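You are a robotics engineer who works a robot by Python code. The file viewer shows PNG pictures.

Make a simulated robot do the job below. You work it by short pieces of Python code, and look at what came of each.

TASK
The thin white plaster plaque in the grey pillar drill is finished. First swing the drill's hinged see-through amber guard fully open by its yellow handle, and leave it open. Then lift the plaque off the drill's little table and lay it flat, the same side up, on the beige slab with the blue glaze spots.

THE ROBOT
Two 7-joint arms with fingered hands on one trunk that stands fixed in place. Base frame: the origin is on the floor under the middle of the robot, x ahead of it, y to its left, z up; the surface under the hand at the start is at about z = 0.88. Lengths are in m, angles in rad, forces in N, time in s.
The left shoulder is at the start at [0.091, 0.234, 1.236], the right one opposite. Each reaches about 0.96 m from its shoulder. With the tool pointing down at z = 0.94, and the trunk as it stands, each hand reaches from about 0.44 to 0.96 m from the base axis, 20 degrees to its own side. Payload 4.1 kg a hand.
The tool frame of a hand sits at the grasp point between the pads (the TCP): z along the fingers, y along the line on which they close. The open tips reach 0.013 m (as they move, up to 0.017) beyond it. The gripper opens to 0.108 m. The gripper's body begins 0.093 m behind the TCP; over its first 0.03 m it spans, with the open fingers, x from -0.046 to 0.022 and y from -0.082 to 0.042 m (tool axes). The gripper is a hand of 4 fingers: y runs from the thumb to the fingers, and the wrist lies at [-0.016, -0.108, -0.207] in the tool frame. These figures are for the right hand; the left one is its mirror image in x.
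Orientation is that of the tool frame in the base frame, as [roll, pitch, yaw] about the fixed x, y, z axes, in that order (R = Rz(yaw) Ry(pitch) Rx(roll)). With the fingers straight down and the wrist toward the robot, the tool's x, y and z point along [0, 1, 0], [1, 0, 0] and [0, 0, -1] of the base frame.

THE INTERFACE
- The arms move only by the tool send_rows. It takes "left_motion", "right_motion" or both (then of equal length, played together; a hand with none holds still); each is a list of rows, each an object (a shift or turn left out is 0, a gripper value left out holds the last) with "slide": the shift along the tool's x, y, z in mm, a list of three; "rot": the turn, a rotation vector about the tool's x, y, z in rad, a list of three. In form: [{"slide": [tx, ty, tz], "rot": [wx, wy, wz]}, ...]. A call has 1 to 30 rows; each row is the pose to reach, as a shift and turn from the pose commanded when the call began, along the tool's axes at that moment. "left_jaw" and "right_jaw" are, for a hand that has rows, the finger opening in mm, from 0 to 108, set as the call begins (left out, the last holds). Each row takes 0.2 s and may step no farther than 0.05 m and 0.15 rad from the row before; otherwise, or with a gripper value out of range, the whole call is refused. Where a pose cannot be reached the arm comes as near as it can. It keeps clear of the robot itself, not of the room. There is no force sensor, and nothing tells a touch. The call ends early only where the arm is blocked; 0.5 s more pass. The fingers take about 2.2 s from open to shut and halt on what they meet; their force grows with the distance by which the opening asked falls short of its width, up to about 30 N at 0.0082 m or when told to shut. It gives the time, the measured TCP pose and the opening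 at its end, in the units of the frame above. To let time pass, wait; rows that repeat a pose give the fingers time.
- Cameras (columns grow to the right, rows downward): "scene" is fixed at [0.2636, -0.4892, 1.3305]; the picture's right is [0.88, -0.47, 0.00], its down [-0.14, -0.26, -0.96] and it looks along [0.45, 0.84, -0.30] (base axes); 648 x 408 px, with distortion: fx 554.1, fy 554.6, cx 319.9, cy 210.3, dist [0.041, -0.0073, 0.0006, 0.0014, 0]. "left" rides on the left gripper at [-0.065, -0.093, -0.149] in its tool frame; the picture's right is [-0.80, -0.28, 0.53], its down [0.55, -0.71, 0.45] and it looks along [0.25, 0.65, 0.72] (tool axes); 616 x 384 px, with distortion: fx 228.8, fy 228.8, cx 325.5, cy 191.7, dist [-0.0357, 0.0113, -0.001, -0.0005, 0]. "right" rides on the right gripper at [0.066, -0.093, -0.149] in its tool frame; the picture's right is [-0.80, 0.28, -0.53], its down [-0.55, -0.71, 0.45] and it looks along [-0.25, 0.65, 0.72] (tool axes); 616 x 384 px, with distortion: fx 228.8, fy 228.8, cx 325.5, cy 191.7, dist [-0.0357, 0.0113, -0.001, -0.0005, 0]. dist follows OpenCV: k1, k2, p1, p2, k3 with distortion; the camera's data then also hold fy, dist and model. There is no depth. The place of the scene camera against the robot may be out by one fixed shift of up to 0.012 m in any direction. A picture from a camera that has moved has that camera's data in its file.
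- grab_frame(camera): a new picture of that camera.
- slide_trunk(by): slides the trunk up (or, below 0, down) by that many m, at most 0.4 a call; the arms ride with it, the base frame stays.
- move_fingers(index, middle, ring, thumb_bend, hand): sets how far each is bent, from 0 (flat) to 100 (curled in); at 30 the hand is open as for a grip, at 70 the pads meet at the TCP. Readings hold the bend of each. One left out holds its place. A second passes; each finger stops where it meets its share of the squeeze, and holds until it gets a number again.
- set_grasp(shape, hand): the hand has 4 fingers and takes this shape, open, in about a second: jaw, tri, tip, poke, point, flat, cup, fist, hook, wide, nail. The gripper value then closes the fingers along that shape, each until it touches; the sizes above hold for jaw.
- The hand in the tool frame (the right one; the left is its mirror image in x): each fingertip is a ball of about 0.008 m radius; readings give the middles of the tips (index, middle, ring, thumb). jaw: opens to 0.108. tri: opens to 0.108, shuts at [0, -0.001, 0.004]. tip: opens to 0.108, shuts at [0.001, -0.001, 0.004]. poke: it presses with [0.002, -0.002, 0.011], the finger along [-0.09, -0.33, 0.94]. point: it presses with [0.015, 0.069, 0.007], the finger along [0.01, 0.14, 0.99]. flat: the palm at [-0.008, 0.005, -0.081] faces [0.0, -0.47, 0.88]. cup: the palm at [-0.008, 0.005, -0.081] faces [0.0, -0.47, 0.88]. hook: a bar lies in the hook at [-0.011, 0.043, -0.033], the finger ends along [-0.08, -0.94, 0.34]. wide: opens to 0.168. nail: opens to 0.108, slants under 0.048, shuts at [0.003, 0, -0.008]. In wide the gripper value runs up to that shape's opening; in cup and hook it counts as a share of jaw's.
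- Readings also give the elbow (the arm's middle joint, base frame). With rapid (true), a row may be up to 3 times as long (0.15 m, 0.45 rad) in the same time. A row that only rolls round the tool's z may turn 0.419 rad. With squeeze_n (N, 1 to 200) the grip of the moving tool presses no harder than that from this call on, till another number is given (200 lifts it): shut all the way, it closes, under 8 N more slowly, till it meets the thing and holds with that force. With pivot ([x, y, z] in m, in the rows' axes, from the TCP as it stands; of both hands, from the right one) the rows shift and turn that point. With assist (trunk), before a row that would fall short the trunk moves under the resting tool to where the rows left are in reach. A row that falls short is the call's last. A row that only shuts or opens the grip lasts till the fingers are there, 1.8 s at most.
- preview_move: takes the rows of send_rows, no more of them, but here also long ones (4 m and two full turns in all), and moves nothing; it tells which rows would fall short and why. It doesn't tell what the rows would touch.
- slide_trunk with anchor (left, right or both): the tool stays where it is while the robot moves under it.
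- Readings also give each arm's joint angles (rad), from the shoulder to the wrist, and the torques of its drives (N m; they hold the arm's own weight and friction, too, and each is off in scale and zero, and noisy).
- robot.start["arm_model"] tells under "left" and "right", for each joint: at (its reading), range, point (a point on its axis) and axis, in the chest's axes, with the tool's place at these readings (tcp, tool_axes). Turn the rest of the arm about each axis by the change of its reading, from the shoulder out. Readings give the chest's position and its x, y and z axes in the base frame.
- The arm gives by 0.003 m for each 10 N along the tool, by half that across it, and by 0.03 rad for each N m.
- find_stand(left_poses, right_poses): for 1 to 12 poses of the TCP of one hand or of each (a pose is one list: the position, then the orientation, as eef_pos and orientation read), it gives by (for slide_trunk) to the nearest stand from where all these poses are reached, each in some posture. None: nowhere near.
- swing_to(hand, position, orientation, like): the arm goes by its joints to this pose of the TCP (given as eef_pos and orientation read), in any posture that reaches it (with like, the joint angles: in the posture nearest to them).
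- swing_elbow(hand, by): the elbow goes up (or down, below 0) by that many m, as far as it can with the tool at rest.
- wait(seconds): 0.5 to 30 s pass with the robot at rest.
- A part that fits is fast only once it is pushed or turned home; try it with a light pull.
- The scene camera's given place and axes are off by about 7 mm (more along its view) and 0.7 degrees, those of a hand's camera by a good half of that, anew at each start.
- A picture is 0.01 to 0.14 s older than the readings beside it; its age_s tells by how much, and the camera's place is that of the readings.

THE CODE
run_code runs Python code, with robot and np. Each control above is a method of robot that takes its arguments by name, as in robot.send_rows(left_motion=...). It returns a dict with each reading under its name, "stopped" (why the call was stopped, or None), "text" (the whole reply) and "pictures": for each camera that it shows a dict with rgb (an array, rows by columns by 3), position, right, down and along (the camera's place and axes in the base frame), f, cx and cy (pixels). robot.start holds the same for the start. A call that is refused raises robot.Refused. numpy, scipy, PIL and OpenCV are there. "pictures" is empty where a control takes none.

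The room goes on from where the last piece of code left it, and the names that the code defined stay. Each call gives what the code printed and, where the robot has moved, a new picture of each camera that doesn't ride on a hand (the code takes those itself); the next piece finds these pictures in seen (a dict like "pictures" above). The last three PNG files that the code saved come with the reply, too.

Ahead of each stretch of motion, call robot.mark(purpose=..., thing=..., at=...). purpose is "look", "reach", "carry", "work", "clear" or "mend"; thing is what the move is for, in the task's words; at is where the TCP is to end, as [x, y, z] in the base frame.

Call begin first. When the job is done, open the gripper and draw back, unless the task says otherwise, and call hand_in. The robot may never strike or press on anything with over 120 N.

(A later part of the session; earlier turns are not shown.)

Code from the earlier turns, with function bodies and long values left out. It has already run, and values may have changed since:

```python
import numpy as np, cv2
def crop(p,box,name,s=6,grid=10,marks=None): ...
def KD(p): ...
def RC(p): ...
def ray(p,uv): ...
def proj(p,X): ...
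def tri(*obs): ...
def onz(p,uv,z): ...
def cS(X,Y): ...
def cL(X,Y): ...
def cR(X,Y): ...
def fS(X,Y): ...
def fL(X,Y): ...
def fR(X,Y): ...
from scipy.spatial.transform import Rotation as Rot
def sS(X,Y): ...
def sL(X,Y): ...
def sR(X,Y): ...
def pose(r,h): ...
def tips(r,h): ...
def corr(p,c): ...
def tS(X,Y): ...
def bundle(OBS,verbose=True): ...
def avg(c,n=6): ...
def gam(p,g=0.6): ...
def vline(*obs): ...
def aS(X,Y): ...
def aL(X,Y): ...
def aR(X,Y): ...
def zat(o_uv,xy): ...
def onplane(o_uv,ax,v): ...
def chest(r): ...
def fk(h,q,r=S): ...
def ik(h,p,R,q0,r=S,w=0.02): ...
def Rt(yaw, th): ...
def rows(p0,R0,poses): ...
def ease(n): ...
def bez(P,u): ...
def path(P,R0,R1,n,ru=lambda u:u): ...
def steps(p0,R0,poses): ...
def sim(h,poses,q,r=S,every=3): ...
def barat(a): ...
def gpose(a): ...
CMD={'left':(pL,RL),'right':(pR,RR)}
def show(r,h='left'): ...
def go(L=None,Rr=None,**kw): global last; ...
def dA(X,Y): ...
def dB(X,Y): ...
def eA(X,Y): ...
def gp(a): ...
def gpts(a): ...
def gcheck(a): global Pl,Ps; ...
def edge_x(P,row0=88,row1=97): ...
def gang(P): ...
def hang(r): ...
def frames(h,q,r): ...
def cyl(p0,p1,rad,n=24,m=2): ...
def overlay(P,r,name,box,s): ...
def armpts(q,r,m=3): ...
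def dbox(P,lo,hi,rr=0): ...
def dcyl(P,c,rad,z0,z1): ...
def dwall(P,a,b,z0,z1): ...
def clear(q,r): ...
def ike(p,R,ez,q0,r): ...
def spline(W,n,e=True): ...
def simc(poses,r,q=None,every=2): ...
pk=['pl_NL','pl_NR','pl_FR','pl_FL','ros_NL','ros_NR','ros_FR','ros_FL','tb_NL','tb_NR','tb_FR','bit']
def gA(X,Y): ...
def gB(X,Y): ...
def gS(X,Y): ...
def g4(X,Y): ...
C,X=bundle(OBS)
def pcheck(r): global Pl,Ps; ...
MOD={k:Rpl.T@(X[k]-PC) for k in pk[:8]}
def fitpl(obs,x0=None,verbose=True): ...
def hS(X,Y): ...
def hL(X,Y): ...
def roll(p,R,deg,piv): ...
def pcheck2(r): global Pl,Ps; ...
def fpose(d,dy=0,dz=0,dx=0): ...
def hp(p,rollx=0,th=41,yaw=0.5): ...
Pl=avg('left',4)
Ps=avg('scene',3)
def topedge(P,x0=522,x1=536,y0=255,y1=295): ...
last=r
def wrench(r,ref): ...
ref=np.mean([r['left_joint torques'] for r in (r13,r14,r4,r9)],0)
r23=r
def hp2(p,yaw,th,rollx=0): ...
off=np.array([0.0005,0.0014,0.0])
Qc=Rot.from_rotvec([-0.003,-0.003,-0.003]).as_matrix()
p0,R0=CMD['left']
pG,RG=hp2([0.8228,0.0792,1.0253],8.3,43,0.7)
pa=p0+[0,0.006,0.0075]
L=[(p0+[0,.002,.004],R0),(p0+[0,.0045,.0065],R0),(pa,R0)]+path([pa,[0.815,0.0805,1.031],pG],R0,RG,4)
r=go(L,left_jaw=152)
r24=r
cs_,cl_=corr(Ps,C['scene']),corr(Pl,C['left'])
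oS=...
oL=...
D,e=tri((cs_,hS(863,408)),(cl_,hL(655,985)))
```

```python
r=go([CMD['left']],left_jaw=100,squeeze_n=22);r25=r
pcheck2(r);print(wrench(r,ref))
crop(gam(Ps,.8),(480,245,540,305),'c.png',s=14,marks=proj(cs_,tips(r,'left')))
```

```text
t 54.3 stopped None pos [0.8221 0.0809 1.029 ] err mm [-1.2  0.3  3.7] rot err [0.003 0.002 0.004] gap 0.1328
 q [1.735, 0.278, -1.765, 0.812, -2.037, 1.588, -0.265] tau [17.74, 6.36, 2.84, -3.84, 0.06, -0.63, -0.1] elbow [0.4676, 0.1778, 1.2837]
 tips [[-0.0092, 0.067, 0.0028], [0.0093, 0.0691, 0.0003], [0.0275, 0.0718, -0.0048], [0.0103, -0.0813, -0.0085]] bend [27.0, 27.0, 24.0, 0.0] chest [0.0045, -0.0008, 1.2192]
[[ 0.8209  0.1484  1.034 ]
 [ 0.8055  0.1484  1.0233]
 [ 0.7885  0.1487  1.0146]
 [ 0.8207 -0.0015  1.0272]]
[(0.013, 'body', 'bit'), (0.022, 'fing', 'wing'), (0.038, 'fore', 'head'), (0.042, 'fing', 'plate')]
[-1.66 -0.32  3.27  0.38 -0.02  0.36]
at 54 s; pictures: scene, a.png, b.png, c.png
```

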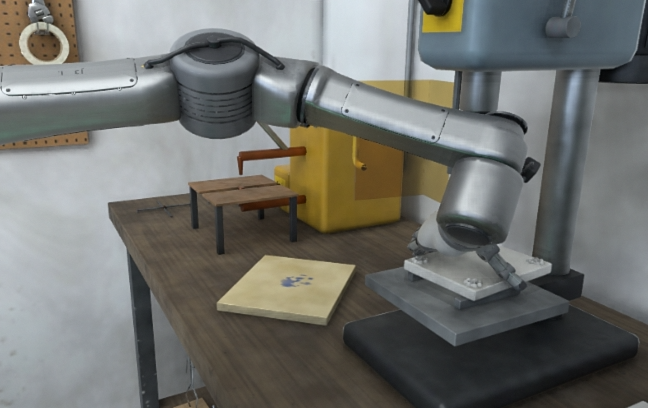

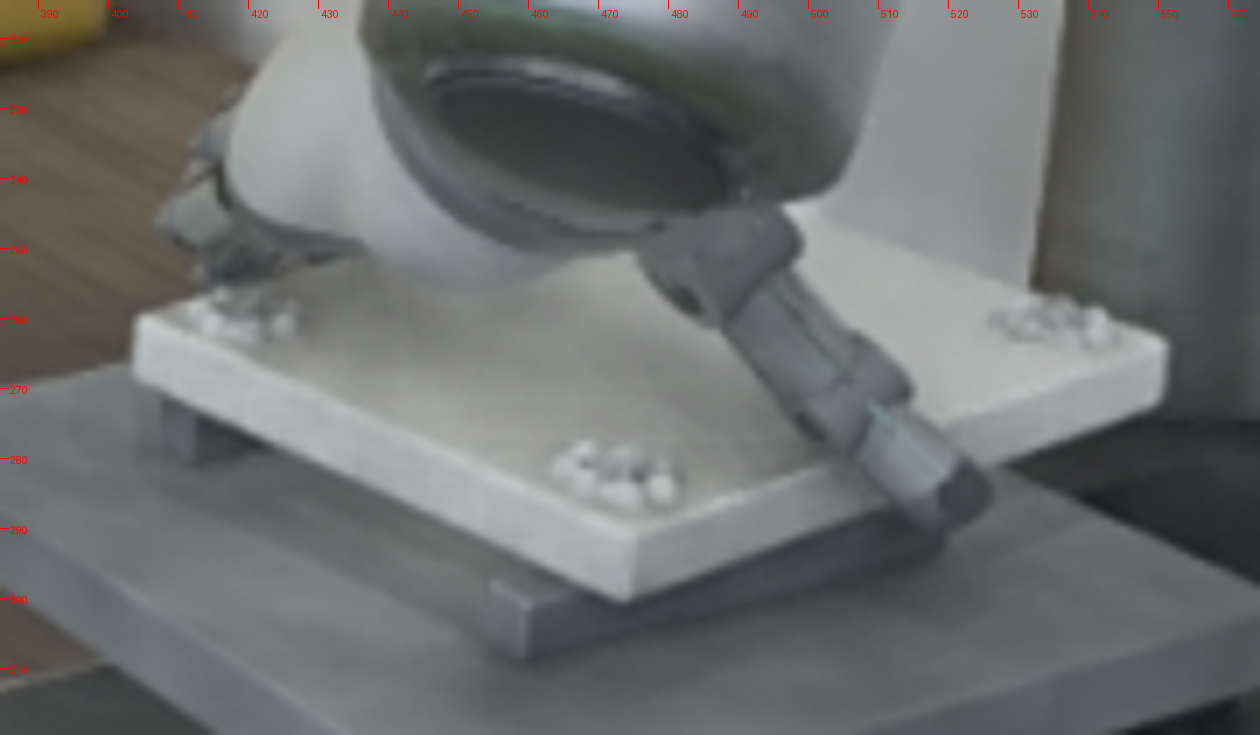

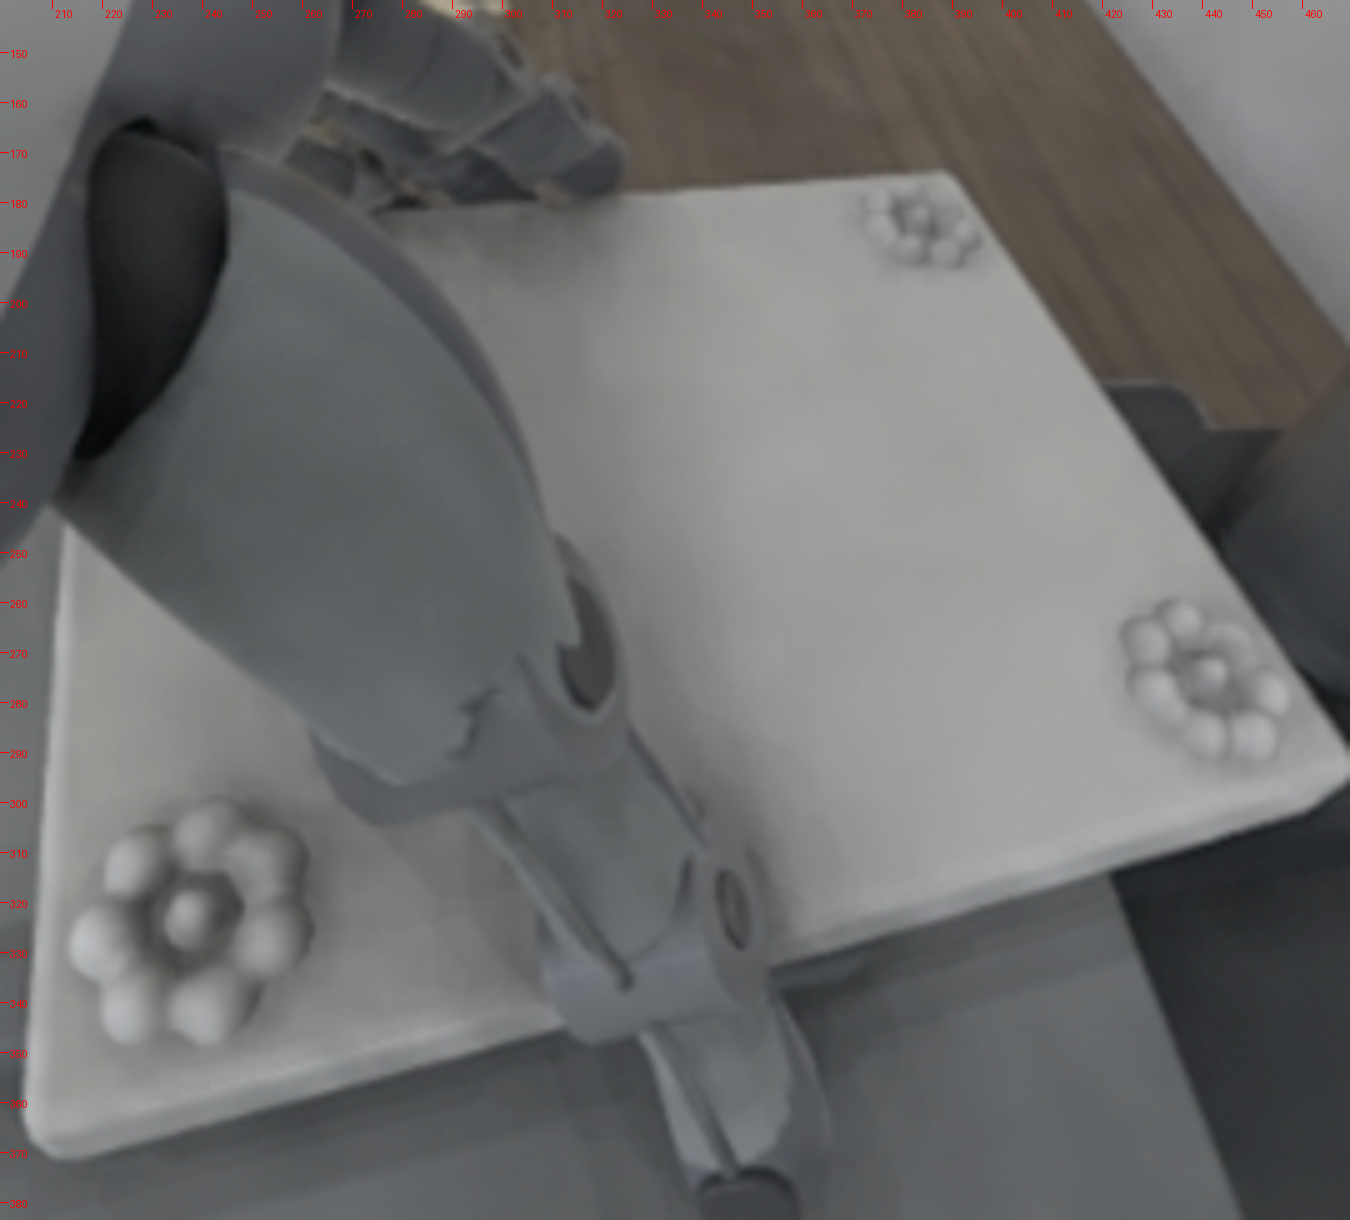

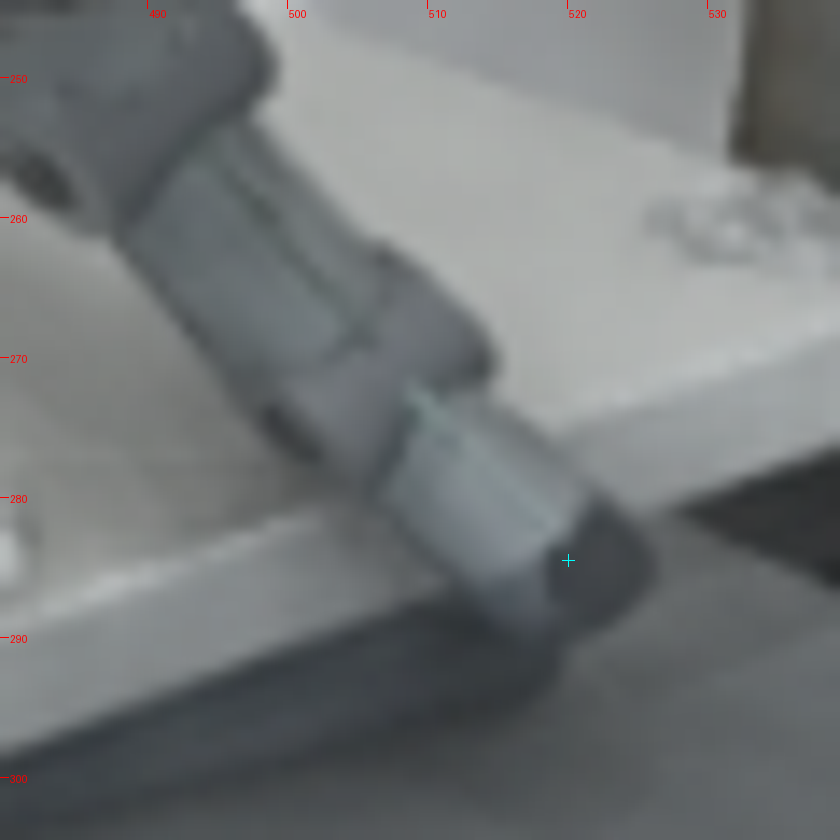

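```python
r=robot.wait(seconds=1.0);show(r);last=r;r26=r
pcheck2(r);print(wrench(r,ref))
crop(gam(Ps,.8),(480,245,540,305),'c.png',s=14,marks=proj(cs_,tips(r,'left')))
```

```text
t 55.3 stopped None pos [0.8209 0.0802 1.028 ] err mm [-2.4 -0.4  2.7] rot err [ 0.009 -0.001  0.006] gap 0.1303
 q [1.737, 0.276, -1.766, 0.808, -2.039, 1.592, -0.265] tau [15.64, 5.51, 2.79, -3.53, 0.74, -0.69, -0.11] elbow [0.4688, 0.1757, 1.2866]
 tips [[-0.0099, 0.0615, 0.0029], [0.0095, 0.0682, 0.0017], [0.0272, 0.0689, -0.0047], [0.0091, -0.0764, -0.0044]] bend [31.0, 27.0, 26.0, 9.0] chest [0.0042, -0.0013, 1.2189]
[[0.821  0.1423 1.0338]
 [0.8052 0.1469 1.0215]
 [0.788  0.1452 1.014 ]
 [0.8226 0.0033 1.0236]]
[(0.011, 'body', 'bit'), (0.02, 'fing', 'wing'), (0.037, 'fore', 'head'), (0.042, 'fing', 'plate')]
[-1.22 -0.28  6.    0.57 -0.08  0.28]
at 55 s; pictures: scene, a.png, b.png, c.png
```

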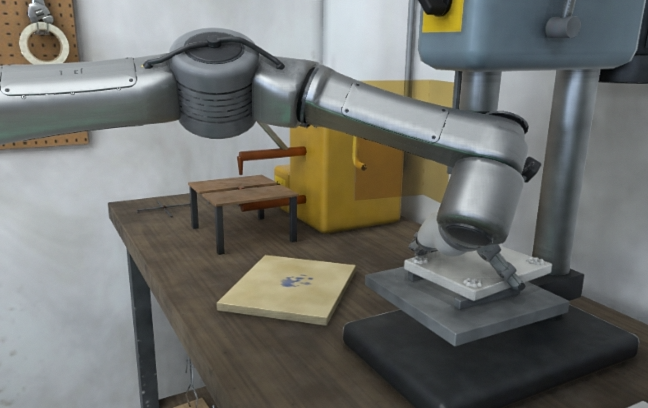

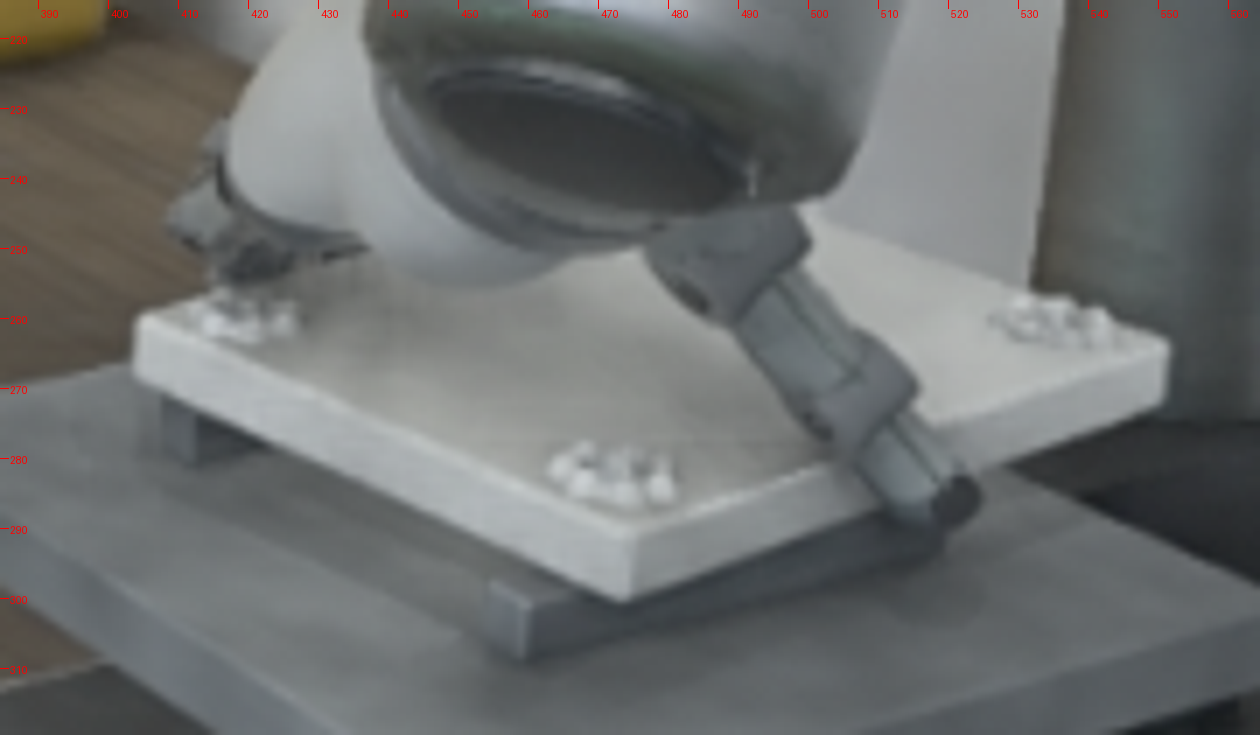

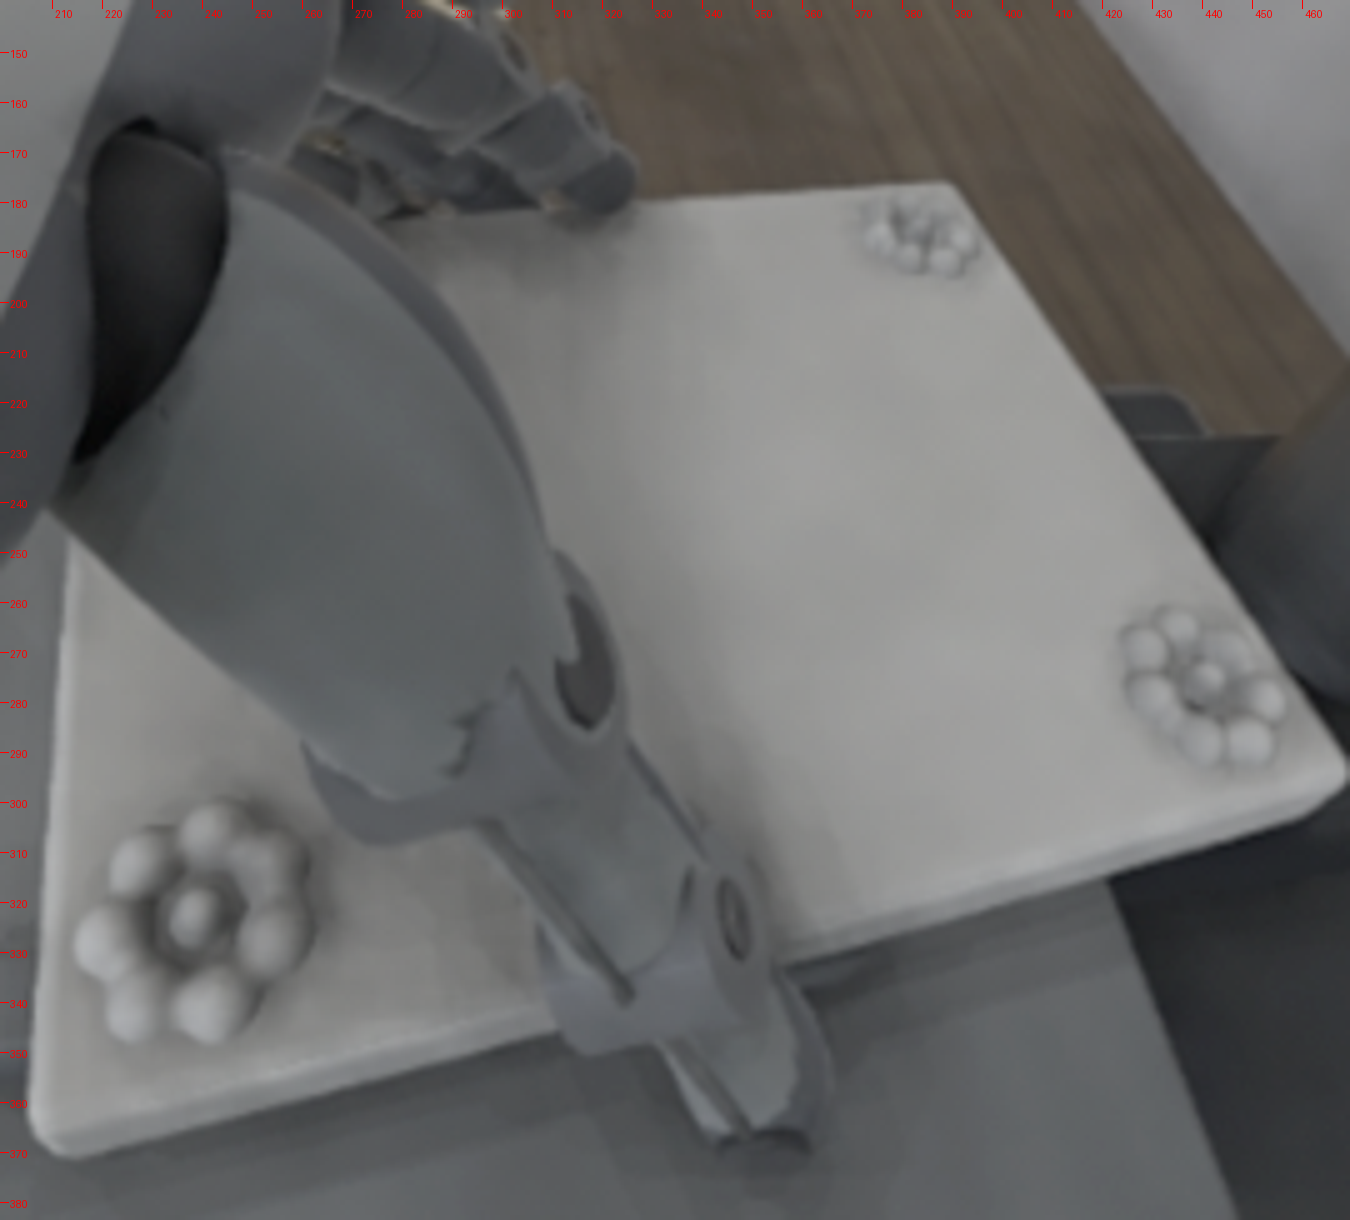

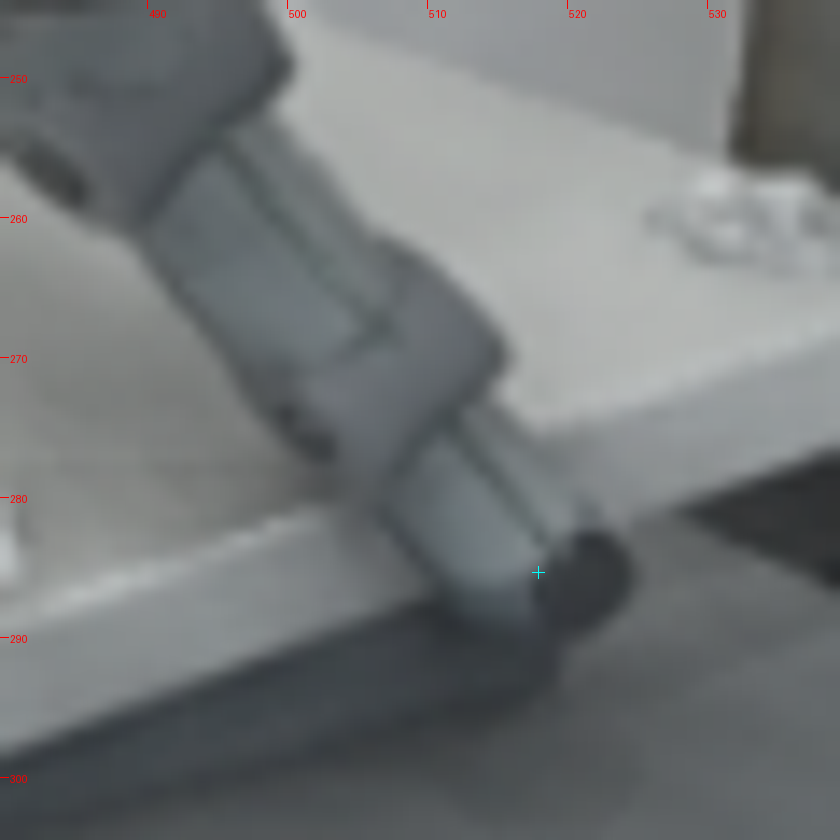

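```python
r=robot.wait(seconds=1.0);show(r);last=r;r27=r
pcheck2(r);print(wrench(r,ref))
crop(gam(Ps,.8),(480,245,540,305),'c.png',s=14,marks=proj(cs_,tips(r,'left')))
```

```text
t 56.3 stopped None pos [0.8217 0.079  1.029 ] err mm [-1.6 -1.6  3.7] rot err [ 0.016 -0.004  0.007] gap 0.1242
 q [1.737, 0.271, -1.77, 0.805, -2.042, 1.595, -0.267] tau [15.99, 6.05, 2.71, -4.65, 0.85, -0.68, -0.09] elbow [0.4684, 0.1733, 1.2891]
 tips [[-0.0111, 0.0584, 0.0043], [0.0095, 0.0682, 0.0017], [0.0272, 0.0689, -0.0047], [0.009, -0.0736, -0.0042]] bend [31.0, 27.0, 26.0, 7.0] chest [0.0042, -0.0017, 1.2188]
[[0.824  0.1383 1.0349]
 [0.8059 0.1458 1.0229]
 [0.7887 0.1441 1.0154]
 [0.8233 0.0049 1.0241]]
[(0.011, 'body', 'bit'), (0.02, 'fing', 'wing'), (0.038, 'fore', 'head'), (0.043, 'fing', 'plate')]
[-2.43 -1.07  5.37  0.83 -0.38  0.17]
at 56 s; pictures: scene, a.png, b.png, c.png
```

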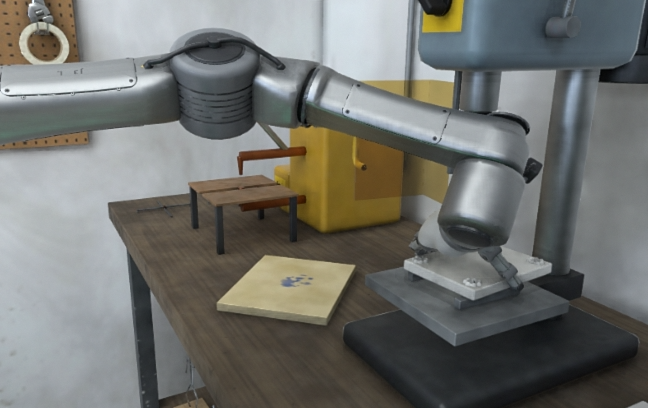

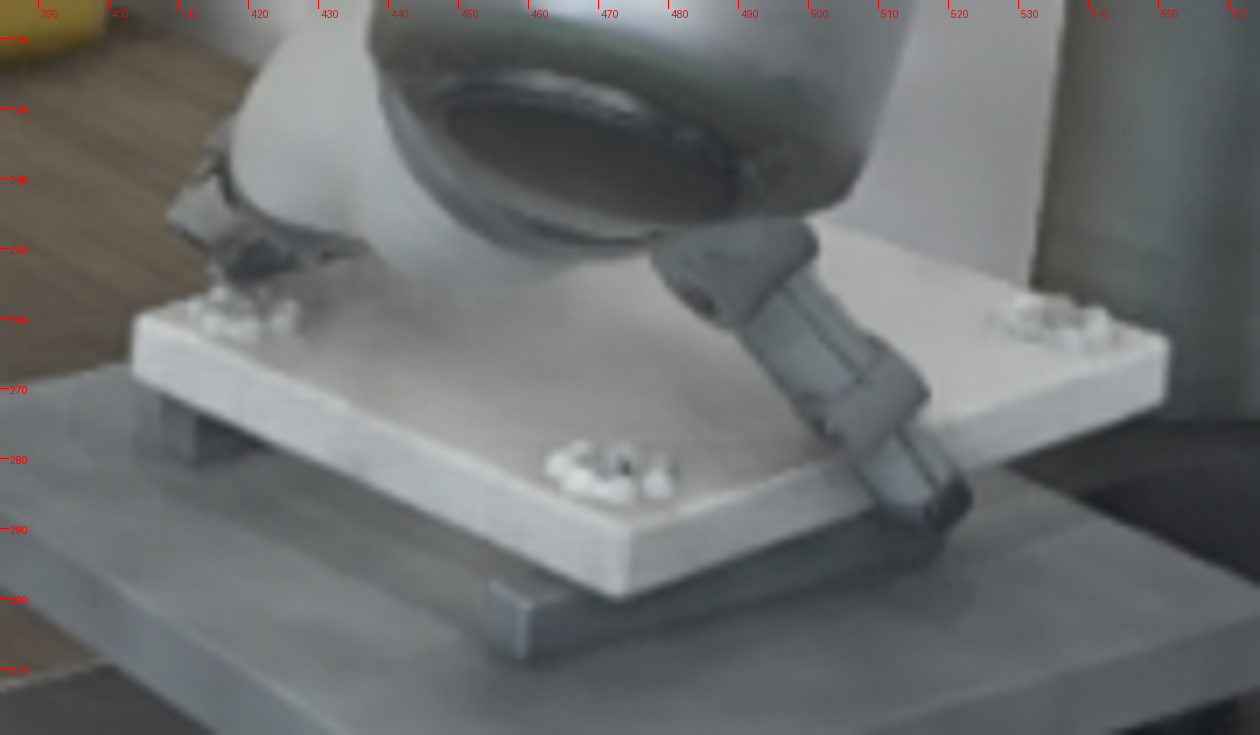

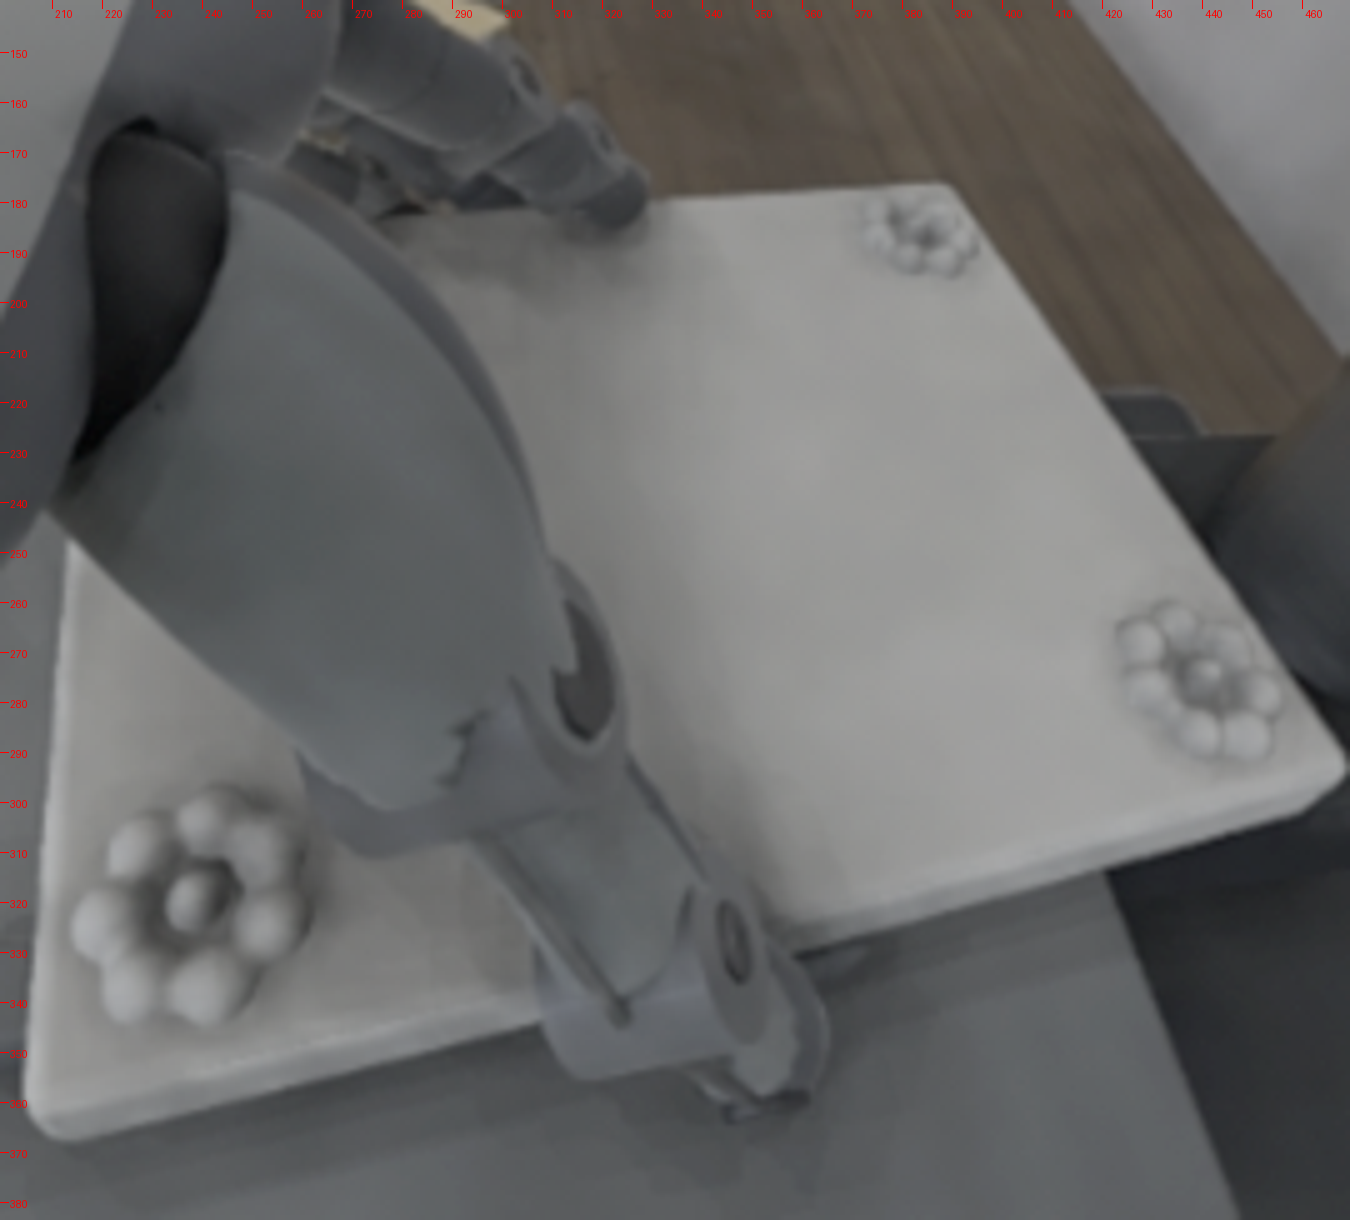

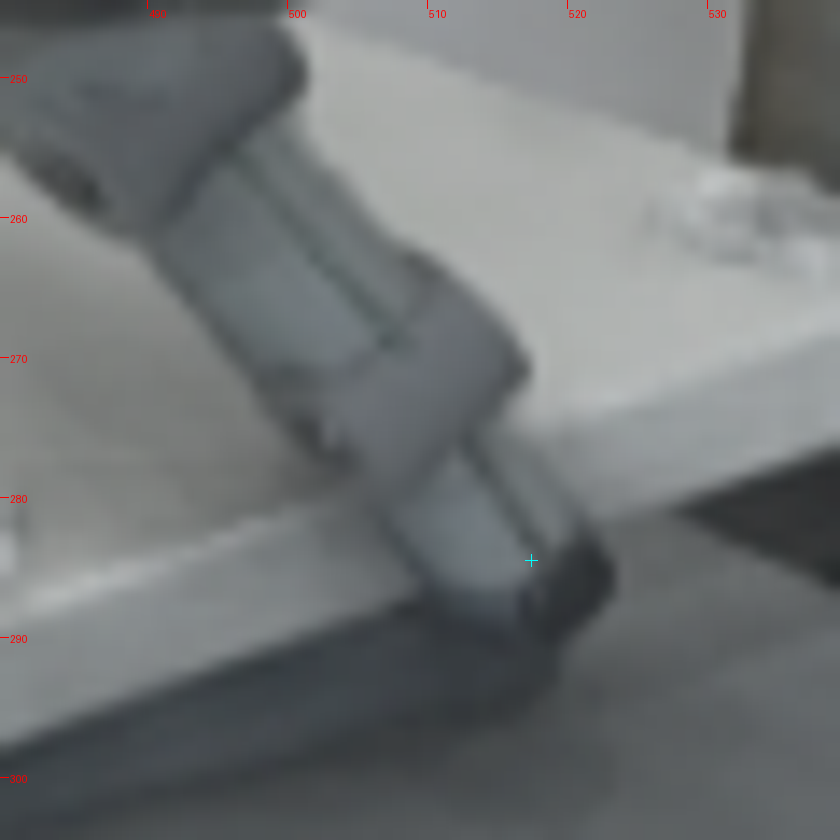

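```python
robot.mark(purpose='carry',thing='white plaster plaque',at=[0.675,0.408,0.909])
p0,R0=CMD['left']
r=go([(p0+np.array(d)/1e3,R0) for d in [(0,0,2.5),(-1,0,5.5),(-4,-.5,8.5),(-9,-1.2,10.5)]]);r28=r
pcheck2(r);print(wrench(r,ref))
```

```text
t 58.3 stopped None pos [0.8134 0.0786 1.0352] err mm [-0.9 -0.8 -0.6] rot err [0.002 0.004 0.002] gap 0.1239
 q [1.758, 0.305, -1.763, 0.88, -2.025, 1.613, -0.237] tau [20.61, 7.45, 3.52, -6.26, -1.28, 0.42, 0.11] elbow [0.4677, 0.1838, 1.2988]
 tips [[-0.0078, 0.056, 0.0051], [0.0095, 0.0682, 0.0017], [0.0267, 0.069, -0.004], [0.009, -0.0736, -0.0042]] bend [33.0, 27.0, 26.0, 9.0] chest [0.0058, -0.0001, 1.2182]
[[0.8144 0.1353 1.0374]
 [0.7978 0.1453 1.0283]
 [0.7814 0.1439 1.0207]
 [0.8146 0.0044 1.0313]]
[(0.014, 'body', 'bit'), (0.023, 'fing', 'wing'), (0.034, 'fore', 'head'), (0.042, 'fing', 'plate')]
[-2.07 -0.33 -2.76 -0.25 -0.04 -0.17]
at 58 s; pictures: scene, a.png, b.png
```

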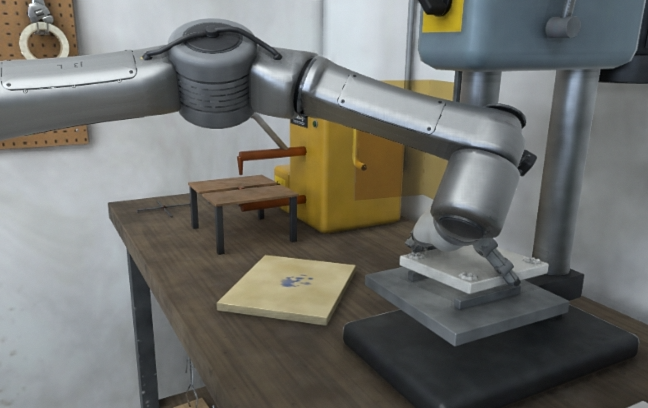

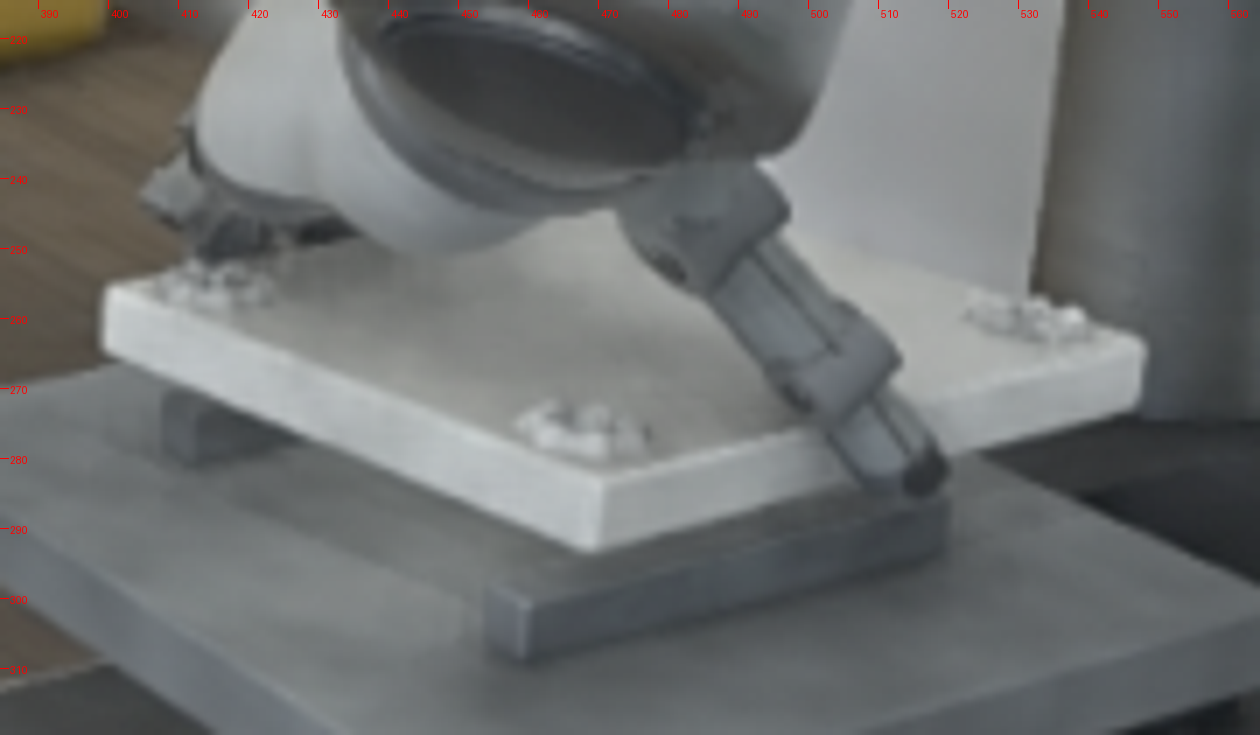

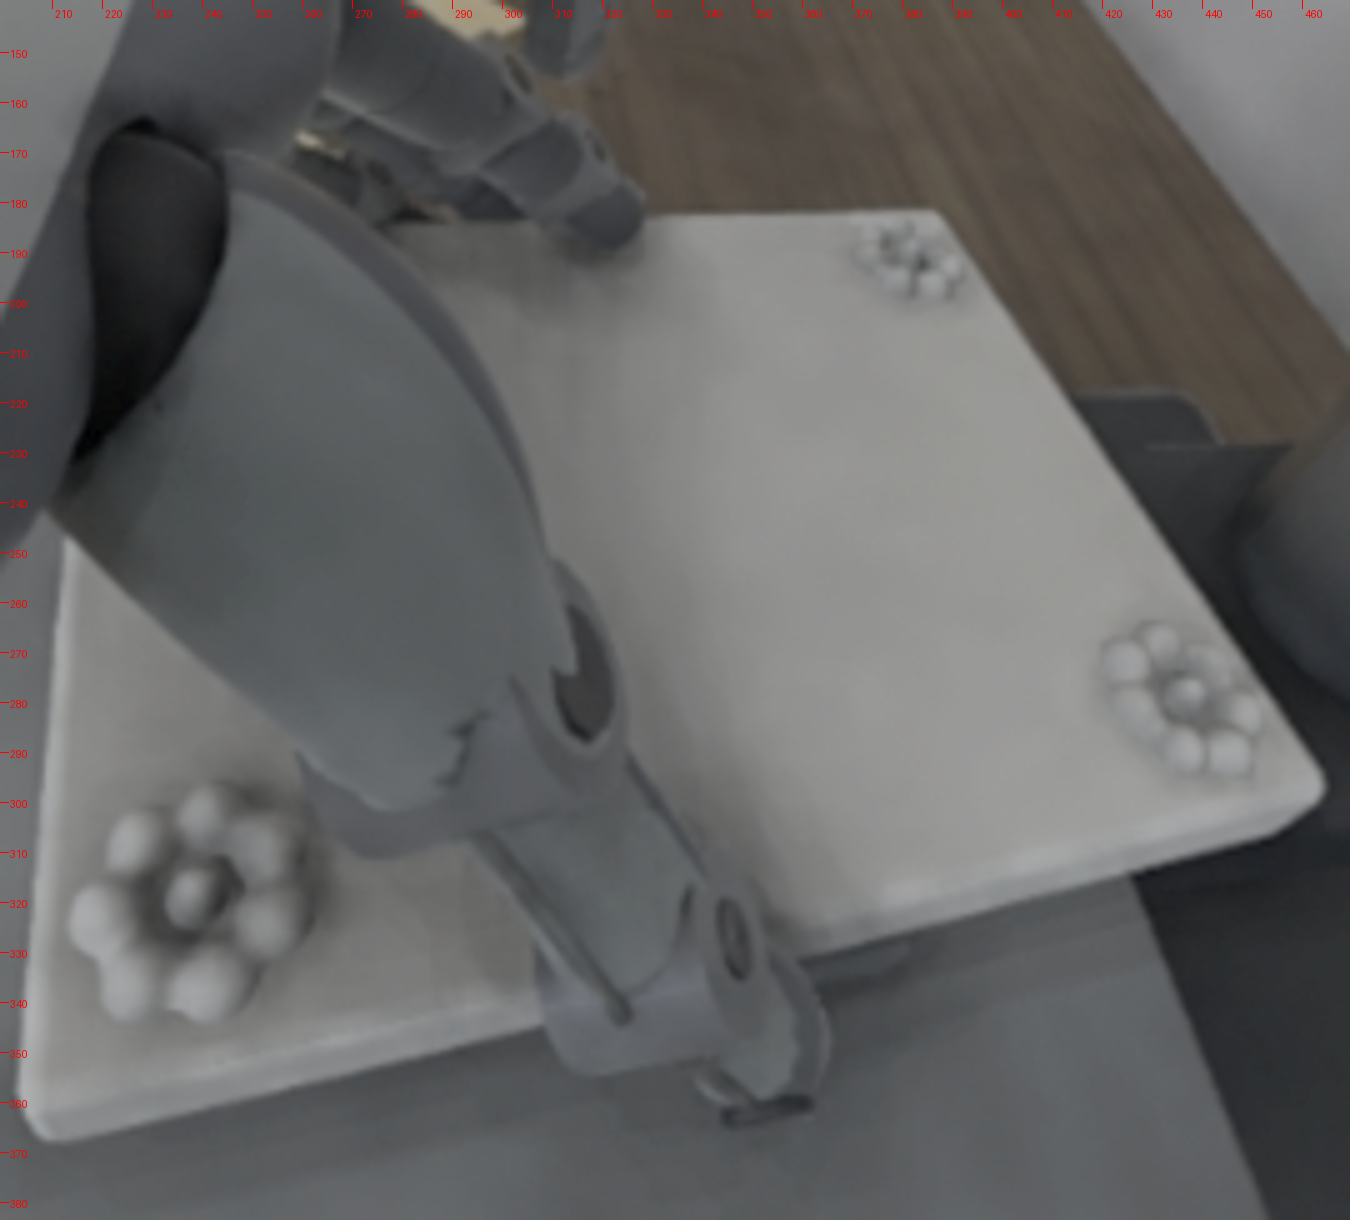

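```python
import inspect
print(C.keys())
cs=corr(Ps,C['scene']);cl=corr(Pl,C['left'])
obs=[(cs,'pl_NL',hS(104,290)),(cs,'pl_NR',hS(601,478)),(cs,'pl_FR',hS(1149,346)),(cs,'ros_NL',hS(213,283)),(cs,'ros_NR',hS(582,427)),(cs,'ros_FR',hS(1031,318)),
(cl,'ros_NR',hL(196,900)),(cl,'ros_FR',hL(1180,698)),(cl,'ros_FL',hL(910,262)),(cl,'pl_FL',hL(938,208)),(cl,'pl_FR',hL(1333,787)),(cl,'pl_NR',hL(17,1112))]
x28=fitpl(obs)
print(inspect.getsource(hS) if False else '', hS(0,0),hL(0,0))
pcheck2(last)
print(last['text'])
```

```text
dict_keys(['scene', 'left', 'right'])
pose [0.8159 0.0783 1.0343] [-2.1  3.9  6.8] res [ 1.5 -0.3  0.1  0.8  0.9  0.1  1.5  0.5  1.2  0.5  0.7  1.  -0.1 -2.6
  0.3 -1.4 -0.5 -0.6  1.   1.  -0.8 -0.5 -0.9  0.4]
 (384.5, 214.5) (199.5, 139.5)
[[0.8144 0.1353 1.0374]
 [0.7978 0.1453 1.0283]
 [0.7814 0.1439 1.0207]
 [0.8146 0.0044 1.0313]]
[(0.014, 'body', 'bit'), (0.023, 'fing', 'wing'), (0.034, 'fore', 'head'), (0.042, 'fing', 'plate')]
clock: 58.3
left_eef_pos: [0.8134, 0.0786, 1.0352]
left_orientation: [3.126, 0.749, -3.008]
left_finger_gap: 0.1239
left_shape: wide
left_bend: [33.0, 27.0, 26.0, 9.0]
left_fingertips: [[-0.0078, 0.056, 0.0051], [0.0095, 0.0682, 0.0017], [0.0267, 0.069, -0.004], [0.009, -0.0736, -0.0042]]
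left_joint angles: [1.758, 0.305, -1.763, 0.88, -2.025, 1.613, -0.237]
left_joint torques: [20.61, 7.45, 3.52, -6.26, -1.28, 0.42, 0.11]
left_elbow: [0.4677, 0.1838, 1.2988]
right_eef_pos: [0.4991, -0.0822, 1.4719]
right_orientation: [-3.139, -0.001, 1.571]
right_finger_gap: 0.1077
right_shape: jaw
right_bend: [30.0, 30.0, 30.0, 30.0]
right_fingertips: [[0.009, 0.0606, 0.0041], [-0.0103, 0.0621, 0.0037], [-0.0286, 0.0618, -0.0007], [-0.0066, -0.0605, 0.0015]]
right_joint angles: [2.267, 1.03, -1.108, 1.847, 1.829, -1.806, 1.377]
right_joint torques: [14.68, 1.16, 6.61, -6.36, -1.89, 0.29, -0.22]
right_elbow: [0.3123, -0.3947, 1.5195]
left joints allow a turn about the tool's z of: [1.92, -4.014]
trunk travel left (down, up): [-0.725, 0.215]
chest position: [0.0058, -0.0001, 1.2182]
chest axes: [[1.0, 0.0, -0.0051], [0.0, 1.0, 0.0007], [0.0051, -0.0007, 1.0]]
at 58 s; pictures: a.png, b.png
```

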